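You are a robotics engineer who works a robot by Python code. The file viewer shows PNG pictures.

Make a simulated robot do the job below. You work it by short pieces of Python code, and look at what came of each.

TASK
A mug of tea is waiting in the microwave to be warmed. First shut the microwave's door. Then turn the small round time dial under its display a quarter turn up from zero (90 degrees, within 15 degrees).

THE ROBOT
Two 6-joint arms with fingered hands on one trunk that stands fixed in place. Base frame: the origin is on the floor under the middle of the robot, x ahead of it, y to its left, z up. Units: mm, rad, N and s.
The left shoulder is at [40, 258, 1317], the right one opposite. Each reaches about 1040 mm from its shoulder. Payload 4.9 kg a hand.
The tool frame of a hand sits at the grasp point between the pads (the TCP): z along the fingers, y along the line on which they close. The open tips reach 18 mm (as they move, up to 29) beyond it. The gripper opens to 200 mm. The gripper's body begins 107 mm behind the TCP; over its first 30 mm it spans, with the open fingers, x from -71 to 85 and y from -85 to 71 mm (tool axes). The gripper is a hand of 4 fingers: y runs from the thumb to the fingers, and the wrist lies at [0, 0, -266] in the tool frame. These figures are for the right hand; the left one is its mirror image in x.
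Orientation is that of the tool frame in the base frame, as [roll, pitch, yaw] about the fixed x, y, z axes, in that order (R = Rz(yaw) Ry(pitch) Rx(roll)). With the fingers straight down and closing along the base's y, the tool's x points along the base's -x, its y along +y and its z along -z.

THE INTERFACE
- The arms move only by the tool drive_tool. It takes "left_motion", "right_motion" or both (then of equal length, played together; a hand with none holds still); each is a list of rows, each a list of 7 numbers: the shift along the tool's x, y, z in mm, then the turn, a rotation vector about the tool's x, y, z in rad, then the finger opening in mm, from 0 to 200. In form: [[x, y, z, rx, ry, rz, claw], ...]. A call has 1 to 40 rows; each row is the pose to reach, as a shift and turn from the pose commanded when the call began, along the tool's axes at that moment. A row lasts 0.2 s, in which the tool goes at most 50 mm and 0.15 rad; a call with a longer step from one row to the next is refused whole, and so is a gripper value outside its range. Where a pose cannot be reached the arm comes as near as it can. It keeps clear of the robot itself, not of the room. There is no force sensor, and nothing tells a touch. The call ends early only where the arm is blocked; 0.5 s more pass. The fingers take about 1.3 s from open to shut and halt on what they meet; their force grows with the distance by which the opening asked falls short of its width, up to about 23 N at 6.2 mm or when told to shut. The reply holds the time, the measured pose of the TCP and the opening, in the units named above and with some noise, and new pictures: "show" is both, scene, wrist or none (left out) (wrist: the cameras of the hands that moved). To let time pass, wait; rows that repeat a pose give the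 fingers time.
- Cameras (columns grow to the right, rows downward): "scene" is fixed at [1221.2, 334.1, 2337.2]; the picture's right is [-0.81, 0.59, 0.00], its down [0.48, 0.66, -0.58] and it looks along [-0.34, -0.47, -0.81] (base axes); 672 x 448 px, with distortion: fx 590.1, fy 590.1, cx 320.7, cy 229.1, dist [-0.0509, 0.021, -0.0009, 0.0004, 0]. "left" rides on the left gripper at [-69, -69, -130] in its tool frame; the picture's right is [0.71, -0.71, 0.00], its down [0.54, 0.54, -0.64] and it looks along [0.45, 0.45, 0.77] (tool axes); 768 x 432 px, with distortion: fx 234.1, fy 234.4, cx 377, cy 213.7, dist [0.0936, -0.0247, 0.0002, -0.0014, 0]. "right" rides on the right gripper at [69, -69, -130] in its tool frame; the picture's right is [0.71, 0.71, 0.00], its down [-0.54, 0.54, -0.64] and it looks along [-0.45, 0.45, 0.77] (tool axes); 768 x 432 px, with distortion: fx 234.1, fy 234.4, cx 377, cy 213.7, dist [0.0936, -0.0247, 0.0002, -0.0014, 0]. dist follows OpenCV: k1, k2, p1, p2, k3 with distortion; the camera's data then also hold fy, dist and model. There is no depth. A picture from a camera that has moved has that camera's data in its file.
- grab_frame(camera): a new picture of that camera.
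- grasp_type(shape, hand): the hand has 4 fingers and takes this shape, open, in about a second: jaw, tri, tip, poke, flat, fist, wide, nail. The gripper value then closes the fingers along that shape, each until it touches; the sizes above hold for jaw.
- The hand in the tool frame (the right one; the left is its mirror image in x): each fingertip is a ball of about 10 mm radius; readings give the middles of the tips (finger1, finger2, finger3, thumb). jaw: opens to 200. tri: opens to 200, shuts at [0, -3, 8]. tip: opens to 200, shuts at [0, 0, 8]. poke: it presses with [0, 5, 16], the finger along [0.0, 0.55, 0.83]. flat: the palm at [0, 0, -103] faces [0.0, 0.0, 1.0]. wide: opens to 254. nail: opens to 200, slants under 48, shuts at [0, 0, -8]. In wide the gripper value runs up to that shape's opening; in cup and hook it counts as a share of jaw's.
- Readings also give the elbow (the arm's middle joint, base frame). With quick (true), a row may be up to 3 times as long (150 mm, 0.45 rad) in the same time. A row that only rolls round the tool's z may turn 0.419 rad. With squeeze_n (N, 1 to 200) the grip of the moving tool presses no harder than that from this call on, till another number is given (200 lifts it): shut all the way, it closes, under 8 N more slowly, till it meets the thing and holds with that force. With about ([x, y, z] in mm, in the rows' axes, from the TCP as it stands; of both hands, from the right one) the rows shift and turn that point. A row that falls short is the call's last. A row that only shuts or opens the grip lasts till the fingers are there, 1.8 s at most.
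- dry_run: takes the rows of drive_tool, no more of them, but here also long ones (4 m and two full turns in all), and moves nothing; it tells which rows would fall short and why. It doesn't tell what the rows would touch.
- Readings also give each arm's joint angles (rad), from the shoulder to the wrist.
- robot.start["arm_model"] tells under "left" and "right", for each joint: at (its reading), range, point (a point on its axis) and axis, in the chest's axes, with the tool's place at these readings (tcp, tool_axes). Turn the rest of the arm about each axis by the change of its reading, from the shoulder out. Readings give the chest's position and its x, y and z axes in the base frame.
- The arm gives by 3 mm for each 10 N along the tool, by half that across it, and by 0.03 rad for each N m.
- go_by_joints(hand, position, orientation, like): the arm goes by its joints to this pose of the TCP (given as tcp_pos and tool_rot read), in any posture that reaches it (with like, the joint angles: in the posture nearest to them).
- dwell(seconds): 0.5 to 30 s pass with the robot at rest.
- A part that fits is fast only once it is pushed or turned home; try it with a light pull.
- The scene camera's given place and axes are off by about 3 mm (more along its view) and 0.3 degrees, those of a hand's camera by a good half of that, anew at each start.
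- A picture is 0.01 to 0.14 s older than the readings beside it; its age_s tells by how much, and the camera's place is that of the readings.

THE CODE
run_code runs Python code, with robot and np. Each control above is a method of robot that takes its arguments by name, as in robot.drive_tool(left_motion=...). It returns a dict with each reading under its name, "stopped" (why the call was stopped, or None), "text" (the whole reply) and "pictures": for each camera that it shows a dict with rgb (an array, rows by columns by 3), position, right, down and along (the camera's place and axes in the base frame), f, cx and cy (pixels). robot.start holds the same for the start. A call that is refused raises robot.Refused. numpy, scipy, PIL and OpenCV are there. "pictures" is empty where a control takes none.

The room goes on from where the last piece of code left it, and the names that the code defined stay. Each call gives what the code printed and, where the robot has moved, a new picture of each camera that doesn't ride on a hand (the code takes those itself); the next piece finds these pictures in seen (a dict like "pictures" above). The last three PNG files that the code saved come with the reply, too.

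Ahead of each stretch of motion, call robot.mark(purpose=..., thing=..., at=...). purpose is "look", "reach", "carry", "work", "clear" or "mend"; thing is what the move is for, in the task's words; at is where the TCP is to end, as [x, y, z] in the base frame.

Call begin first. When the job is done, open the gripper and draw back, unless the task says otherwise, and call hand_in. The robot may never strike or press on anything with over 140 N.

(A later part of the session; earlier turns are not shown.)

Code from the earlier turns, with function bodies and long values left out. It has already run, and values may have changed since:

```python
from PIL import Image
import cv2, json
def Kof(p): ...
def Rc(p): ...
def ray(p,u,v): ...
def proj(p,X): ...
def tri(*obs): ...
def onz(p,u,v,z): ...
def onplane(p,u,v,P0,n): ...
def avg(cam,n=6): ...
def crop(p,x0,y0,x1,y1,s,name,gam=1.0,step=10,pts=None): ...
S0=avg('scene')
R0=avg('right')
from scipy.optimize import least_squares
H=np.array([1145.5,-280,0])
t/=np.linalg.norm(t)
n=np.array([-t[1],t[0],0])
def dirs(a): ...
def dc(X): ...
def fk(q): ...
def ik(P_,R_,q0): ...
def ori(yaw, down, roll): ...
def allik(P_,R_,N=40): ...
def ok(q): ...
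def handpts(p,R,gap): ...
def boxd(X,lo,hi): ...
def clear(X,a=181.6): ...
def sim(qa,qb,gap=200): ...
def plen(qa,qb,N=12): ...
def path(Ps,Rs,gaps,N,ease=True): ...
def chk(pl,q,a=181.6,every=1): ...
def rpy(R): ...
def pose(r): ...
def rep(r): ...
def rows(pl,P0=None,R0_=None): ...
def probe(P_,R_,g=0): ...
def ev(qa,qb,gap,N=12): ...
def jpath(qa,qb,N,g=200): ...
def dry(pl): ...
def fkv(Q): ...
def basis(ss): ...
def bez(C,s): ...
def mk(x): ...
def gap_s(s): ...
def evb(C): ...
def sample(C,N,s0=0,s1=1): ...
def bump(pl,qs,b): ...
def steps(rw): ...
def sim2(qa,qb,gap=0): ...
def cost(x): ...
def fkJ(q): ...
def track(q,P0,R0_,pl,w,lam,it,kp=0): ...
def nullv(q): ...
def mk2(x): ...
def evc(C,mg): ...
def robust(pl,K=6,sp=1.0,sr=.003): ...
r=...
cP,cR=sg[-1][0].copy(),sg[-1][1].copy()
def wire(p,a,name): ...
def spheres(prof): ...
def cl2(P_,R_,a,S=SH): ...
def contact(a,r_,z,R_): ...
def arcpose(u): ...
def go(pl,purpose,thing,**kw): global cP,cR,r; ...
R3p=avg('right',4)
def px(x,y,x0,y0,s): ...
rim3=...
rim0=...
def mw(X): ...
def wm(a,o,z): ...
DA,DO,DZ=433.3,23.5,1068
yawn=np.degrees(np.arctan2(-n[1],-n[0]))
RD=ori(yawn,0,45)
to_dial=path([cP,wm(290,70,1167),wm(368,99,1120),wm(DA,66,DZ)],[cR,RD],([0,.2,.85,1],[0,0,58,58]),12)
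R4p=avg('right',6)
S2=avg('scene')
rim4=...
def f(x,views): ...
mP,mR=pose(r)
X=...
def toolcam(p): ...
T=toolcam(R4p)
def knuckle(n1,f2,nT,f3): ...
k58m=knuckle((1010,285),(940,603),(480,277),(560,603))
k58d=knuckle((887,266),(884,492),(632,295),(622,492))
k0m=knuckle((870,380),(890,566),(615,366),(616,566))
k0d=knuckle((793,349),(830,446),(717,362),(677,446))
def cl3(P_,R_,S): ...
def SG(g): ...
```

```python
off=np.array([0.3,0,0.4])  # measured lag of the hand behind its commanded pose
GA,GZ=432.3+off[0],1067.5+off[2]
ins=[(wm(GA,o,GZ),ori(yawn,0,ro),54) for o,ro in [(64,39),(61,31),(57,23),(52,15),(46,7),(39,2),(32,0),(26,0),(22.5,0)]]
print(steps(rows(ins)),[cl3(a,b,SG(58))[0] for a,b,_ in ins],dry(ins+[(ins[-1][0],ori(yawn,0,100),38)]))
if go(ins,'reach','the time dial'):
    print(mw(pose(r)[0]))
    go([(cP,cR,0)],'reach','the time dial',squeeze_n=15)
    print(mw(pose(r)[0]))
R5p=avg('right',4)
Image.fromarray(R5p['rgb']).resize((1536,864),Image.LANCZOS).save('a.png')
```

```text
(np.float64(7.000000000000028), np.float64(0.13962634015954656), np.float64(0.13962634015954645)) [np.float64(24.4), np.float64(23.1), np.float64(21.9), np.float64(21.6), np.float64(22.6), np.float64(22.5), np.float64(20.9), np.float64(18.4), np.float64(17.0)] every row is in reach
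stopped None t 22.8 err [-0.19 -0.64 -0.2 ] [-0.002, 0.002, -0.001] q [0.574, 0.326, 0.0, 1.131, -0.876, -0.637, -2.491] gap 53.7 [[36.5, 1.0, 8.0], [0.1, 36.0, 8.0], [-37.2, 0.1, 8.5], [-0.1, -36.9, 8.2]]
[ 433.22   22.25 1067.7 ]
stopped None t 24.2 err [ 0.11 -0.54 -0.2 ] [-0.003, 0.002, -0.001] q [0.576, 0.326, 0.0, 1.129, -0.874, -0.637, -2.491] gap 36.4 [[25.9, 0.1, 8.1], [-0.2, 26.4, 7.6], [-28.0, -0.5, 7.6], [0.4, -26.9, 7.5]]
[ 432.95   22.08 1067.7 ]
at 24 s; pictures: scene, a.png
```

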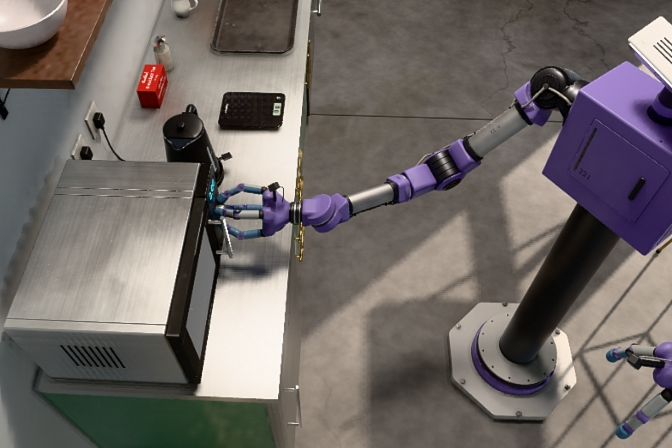

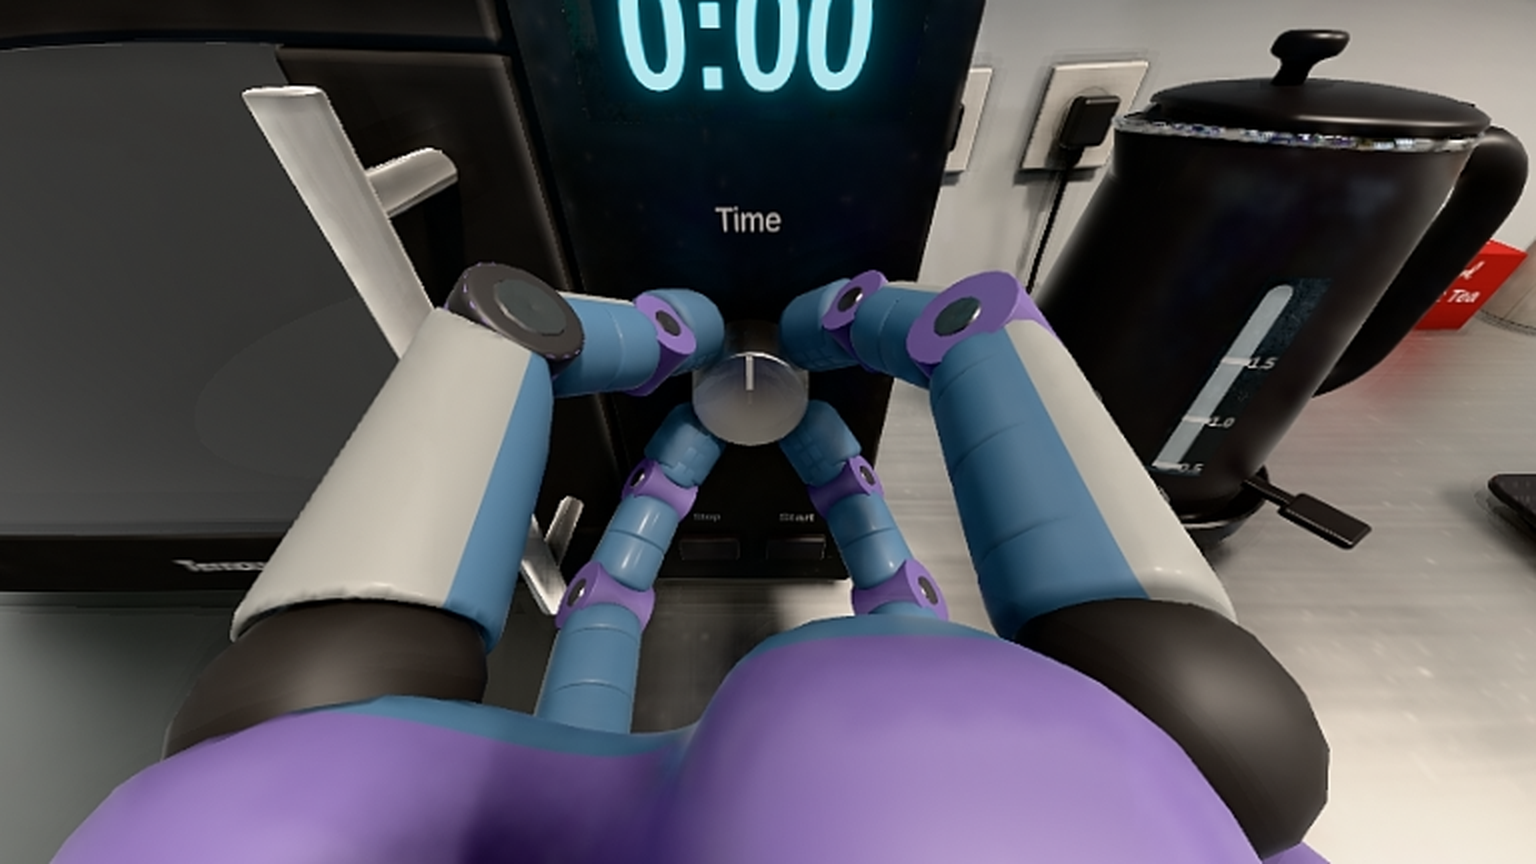

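```python
G=cP.copy()
go([(G,ori(yawn,0,ro),0) for ro in (5,13,22)],'work','the time dial')
R6p=avg('right',3)
Image.fromarray(R6p['rgb']).resize((1536,864),Image.LANCZOS).save('a.png')
def rect(p,o,half=30,s=10,ca=432.3,cz=1067.5):
    g=(np.arange(2*half*s)+.5)/s-half;A_,Z_=np.meshgrid(ca+g,cz-g)
    X=H-A_.reshape(-1,1)*t+o*n+Z_.reshape(-1,1)*np.array([0,0,1]);uv=proj(p,X).astype(np.float32).reshape(len(g),len(g),2)
    return cv2.remap(p['rgb'],uv[...,0],uv[...,1],cv2.INTER_CUBIC)
Image.fromarray(np.hstack([rect(R5p,23),rect(R6p,23)])).save('b.png')
```

```text
stopped None t 25.3 err [-0.19 -0.64 -0.5 ] [-0.002, 0.001, -0.001] q [0.572, 0.328, 0.0, 1.133, -0.871, -0.634, -2.11] gap 35.1 [[25.9, 0.1, 8.1], [-0.2, 26.4, 7.6], [-28.0, -0.5, 7.6], [0.4, -26.9, 7.5]]
at 25 s; pictures: scene, a.png, b.png
```

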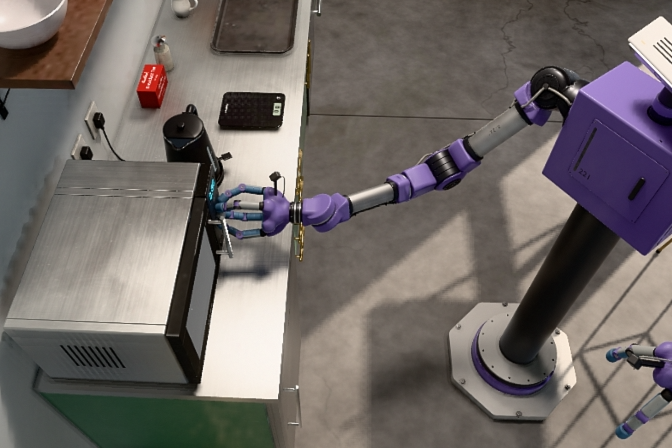

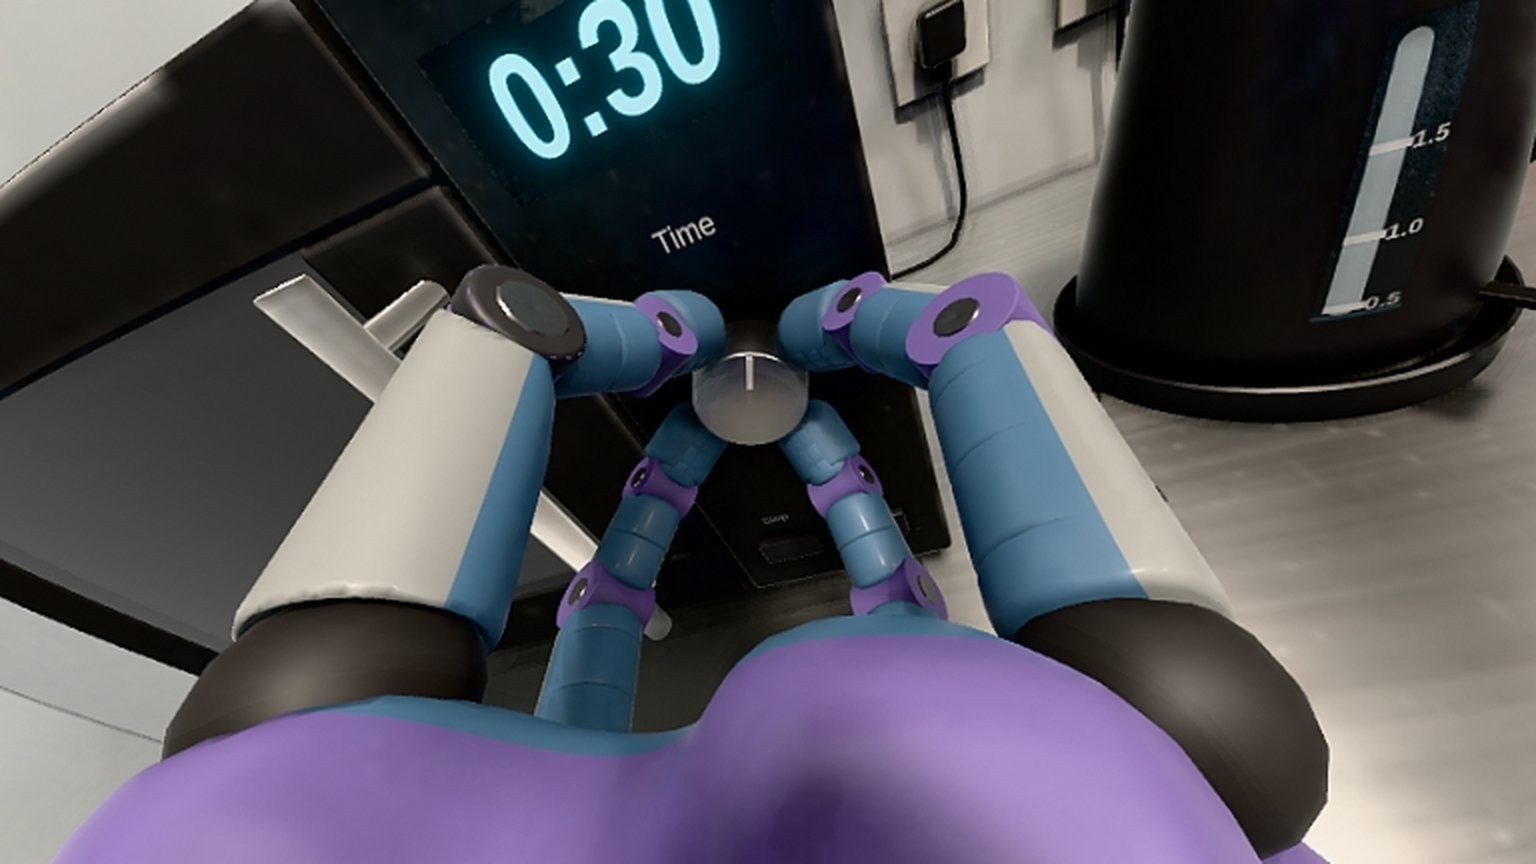

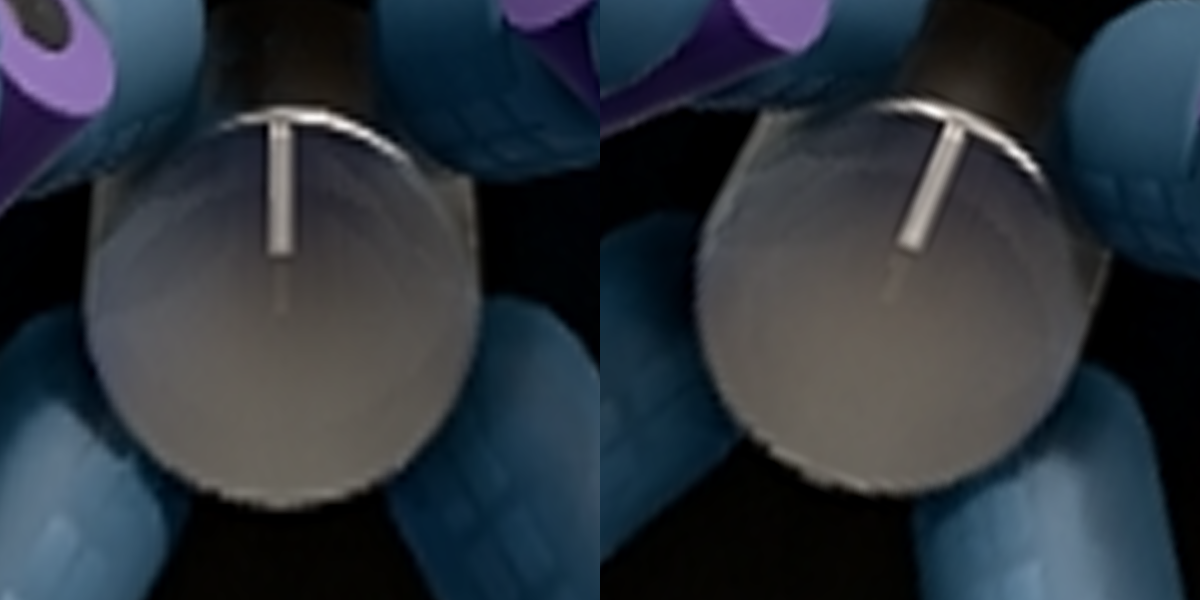

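```python
go([(G,ori(yawn,0,ro),0) for ro in (29,40,52,64,76,85,90)],'work','the time dial')
R7p=avg('right',3)
Image.fromarray(R7p['rgb']).resize((1536,864),Image.LANCZOS).save('a.png')
Image.fromarray(np.hstack([rect(R5p,23),rect(R7p,23)])).save('b.png')
```

```text
stopped None t 27.6 err [-1.09 -0.74 -2.  ] [-0.005, 0.0, 0.002] q [0.571, 0.33, 0.0, 1.134, -0.862, -0.632, -0.929] gap 35.8 [[25.9, 0.1, 8.1], [-0.2, 26.4, 7.6], [-28.0, -0.5, 7.6], [0.4, -26.9, 7.5]]
at 28 s; pictures: scene, a.png, b.png
```

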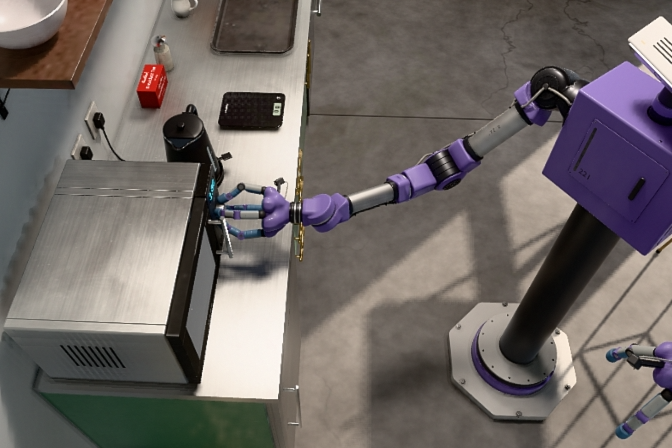

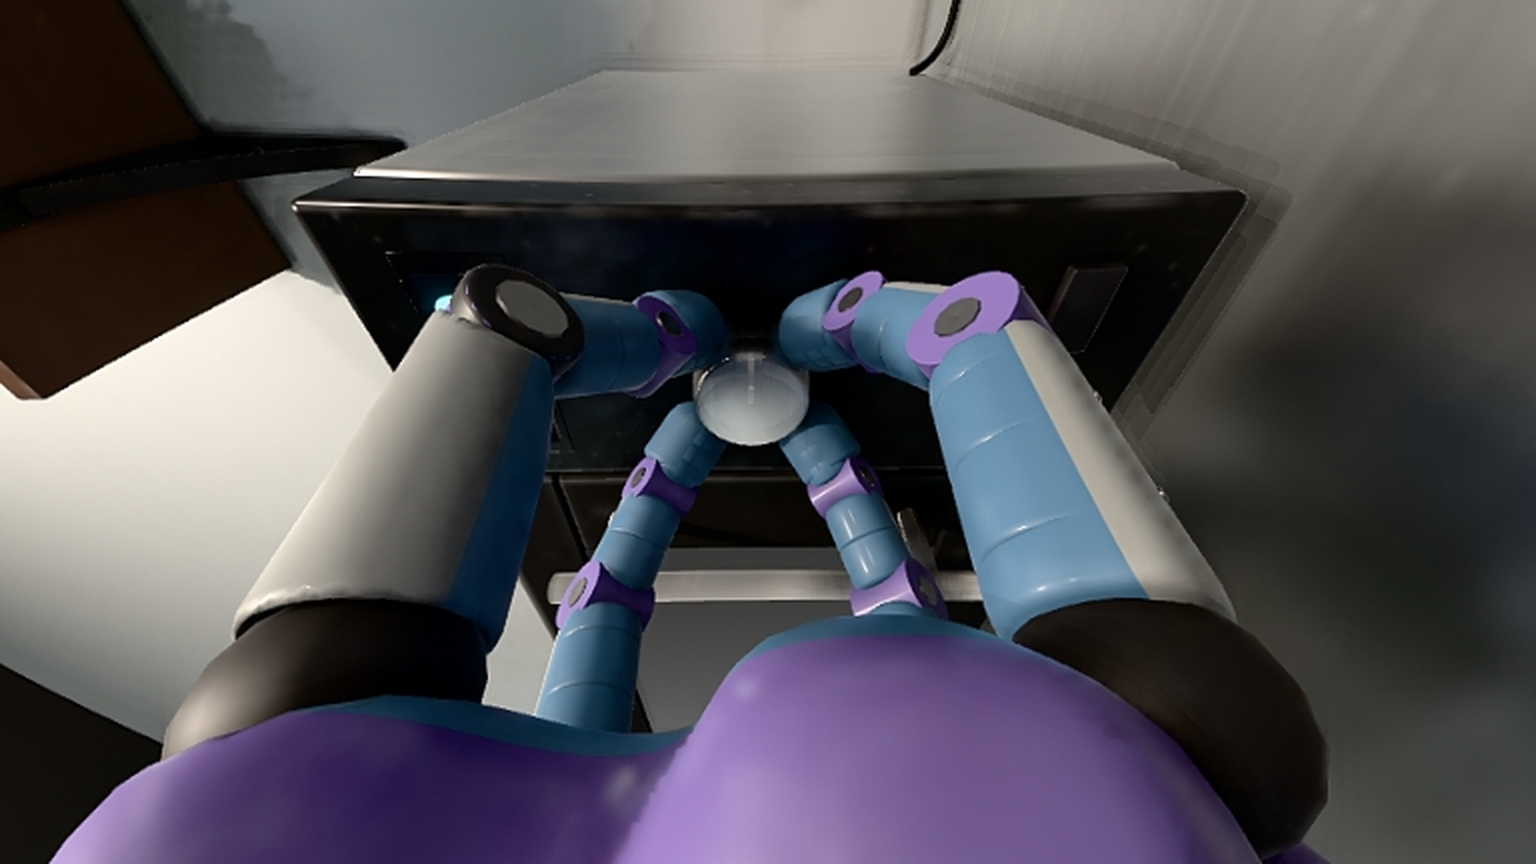

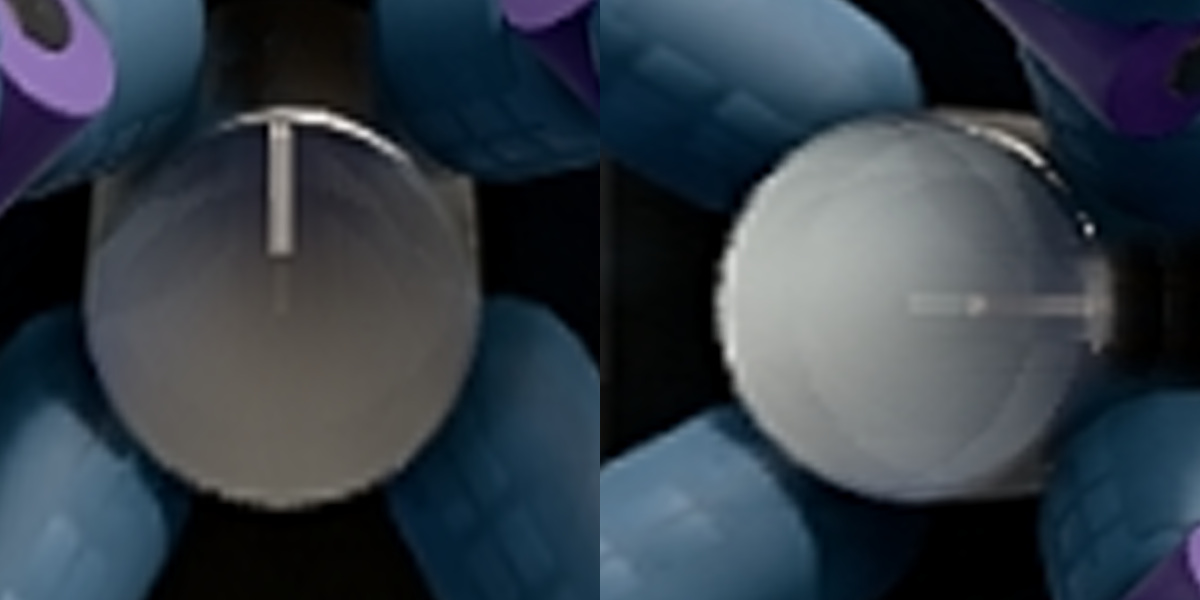

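```python
RE=cR.copy()
back=[(G,RE,56)]+[(wm(GA,o,GZ+dz),RE,g) for o,dz,g in [(30,0,56),(48,0,56),(74,2,60),(104,8,90),(134,16,120),(160,24,150),(175,28,160)]]
d=dry(back);print(d)
if d.startswith('every'): go(back,'clear','the time dial')
R8p=avg('right',5);S3=avg('scene')
Image.fromarray(R8p['rgb']).resize((1536,864),Image.LANCZOS).save('a.png')
Image.fromarray(np.hstack([rect(R8p,23),rect(R8p,0,half=150,s=2)])).save('b.png')
Image.fromarray(np.hstack([S0['rgb'][:,:336],S3['rgb'][:,:336]])).resize((1344,896),Image.LANCZOS).save('c.png')
```

```text
every row is in reach
stopped None t 31.0 err [ 0.13 -0.63 -1.8 ] [-0.002, 0.001, 0.002] q [0.223, 0.271, 0.0, 1.744, -0.621, -0.929, -1.1] gap 157.0 [[89.8, -0.6, 8.1], [-0.3, 89.3, 7.9], [-88.1, -0.2, 9.4], [0.4, -88.7, 8.1]]
at 31 s; pictures: scene, a.png, b.png, c.png
```

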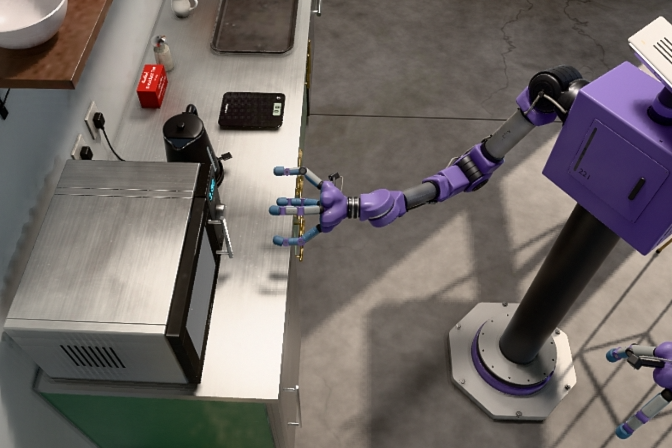

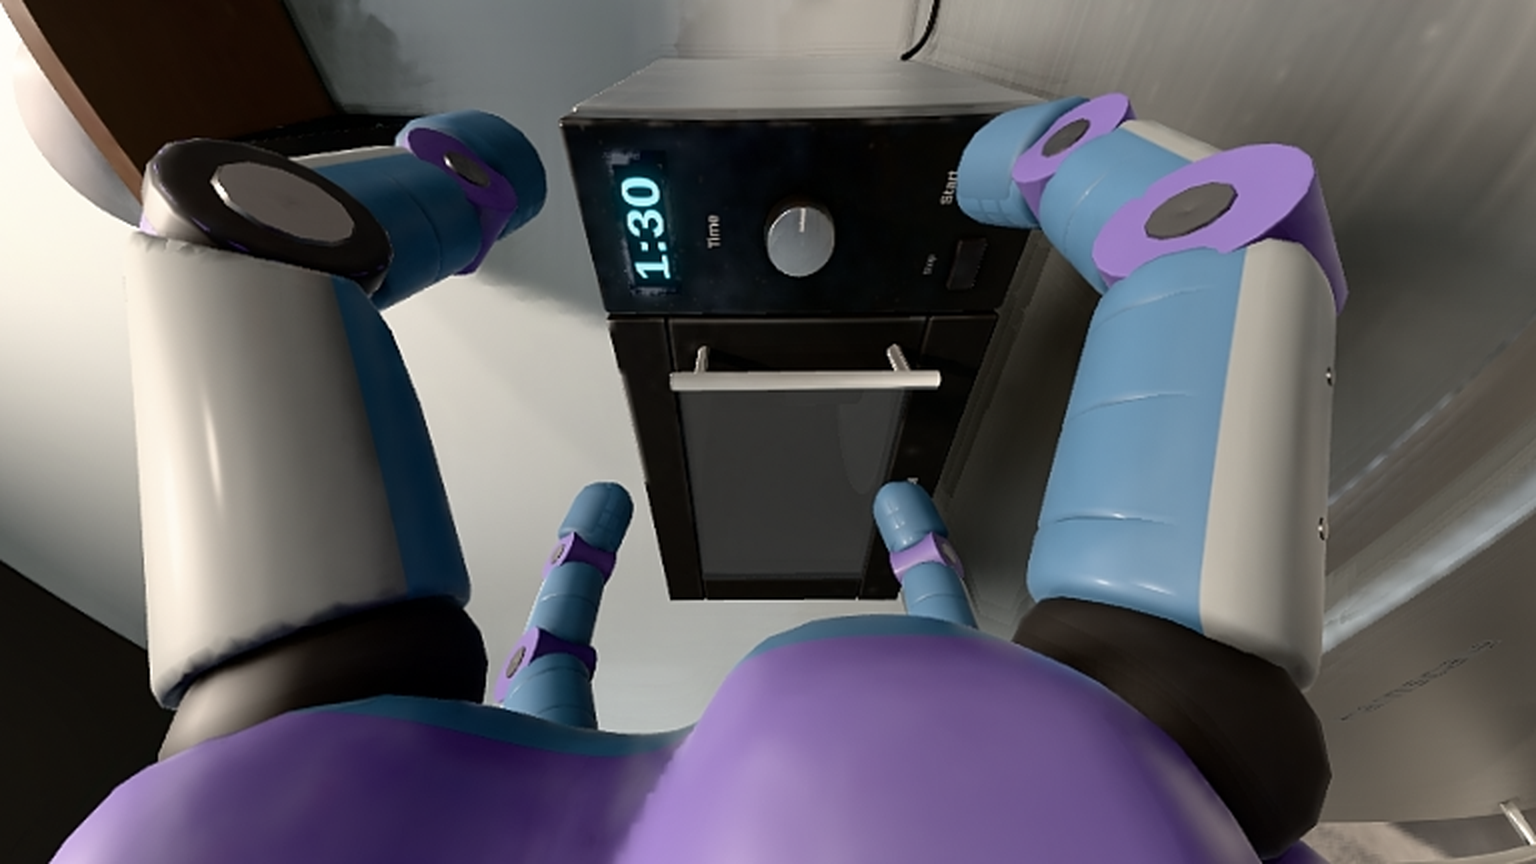

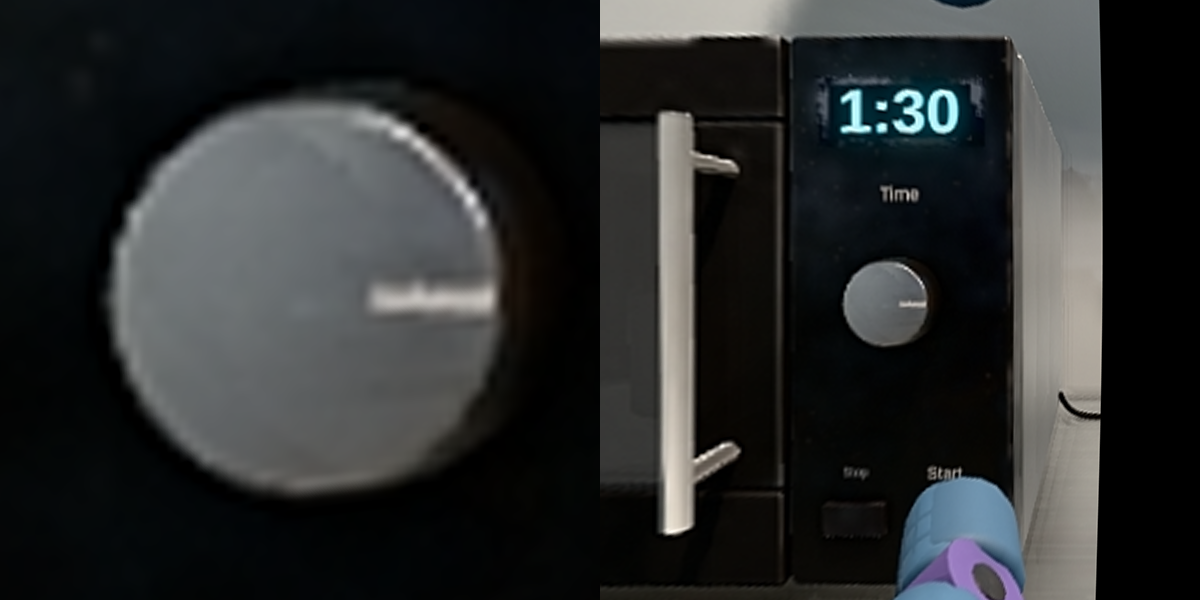

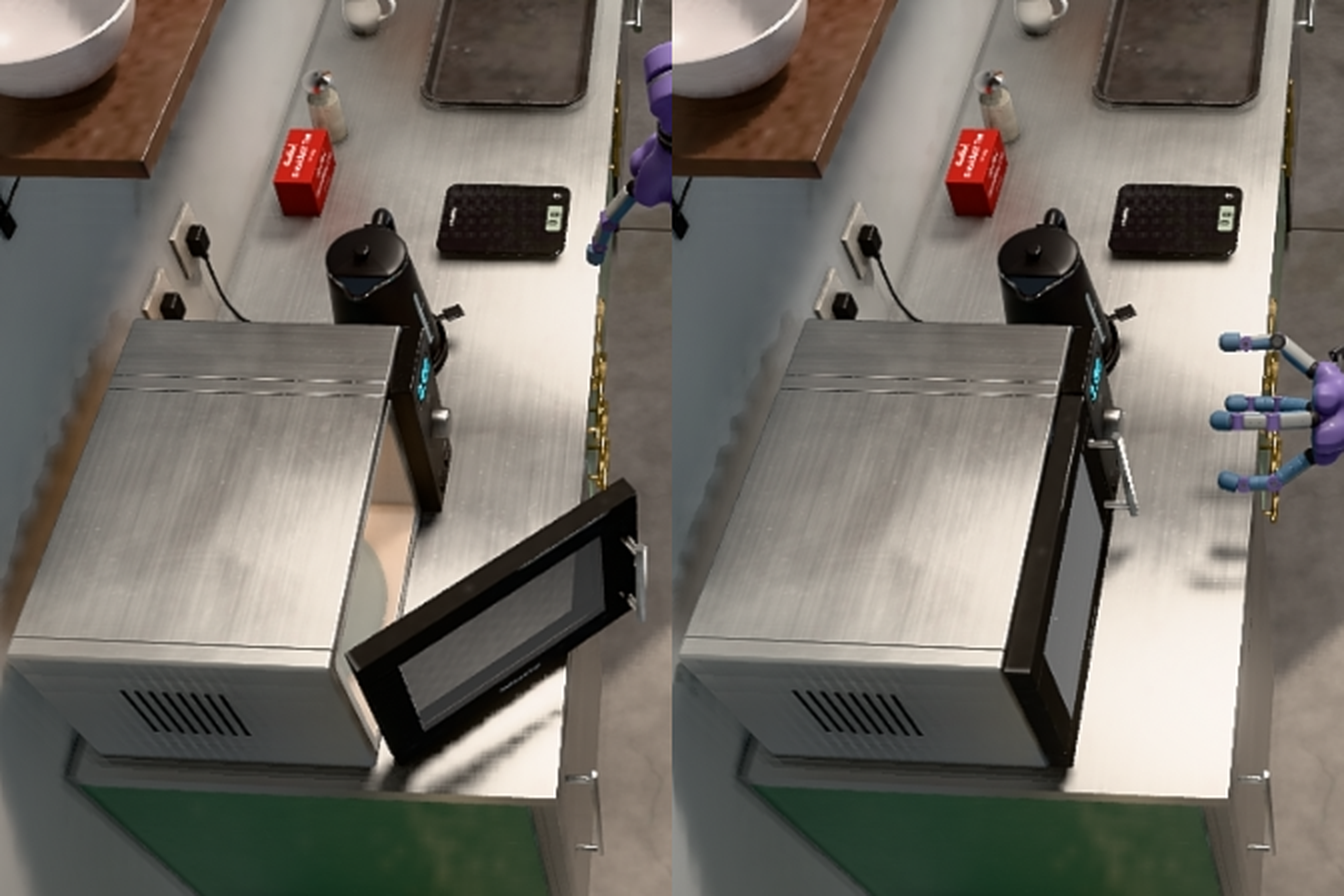

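Request:
hand_in()

```text
Handed in.
```

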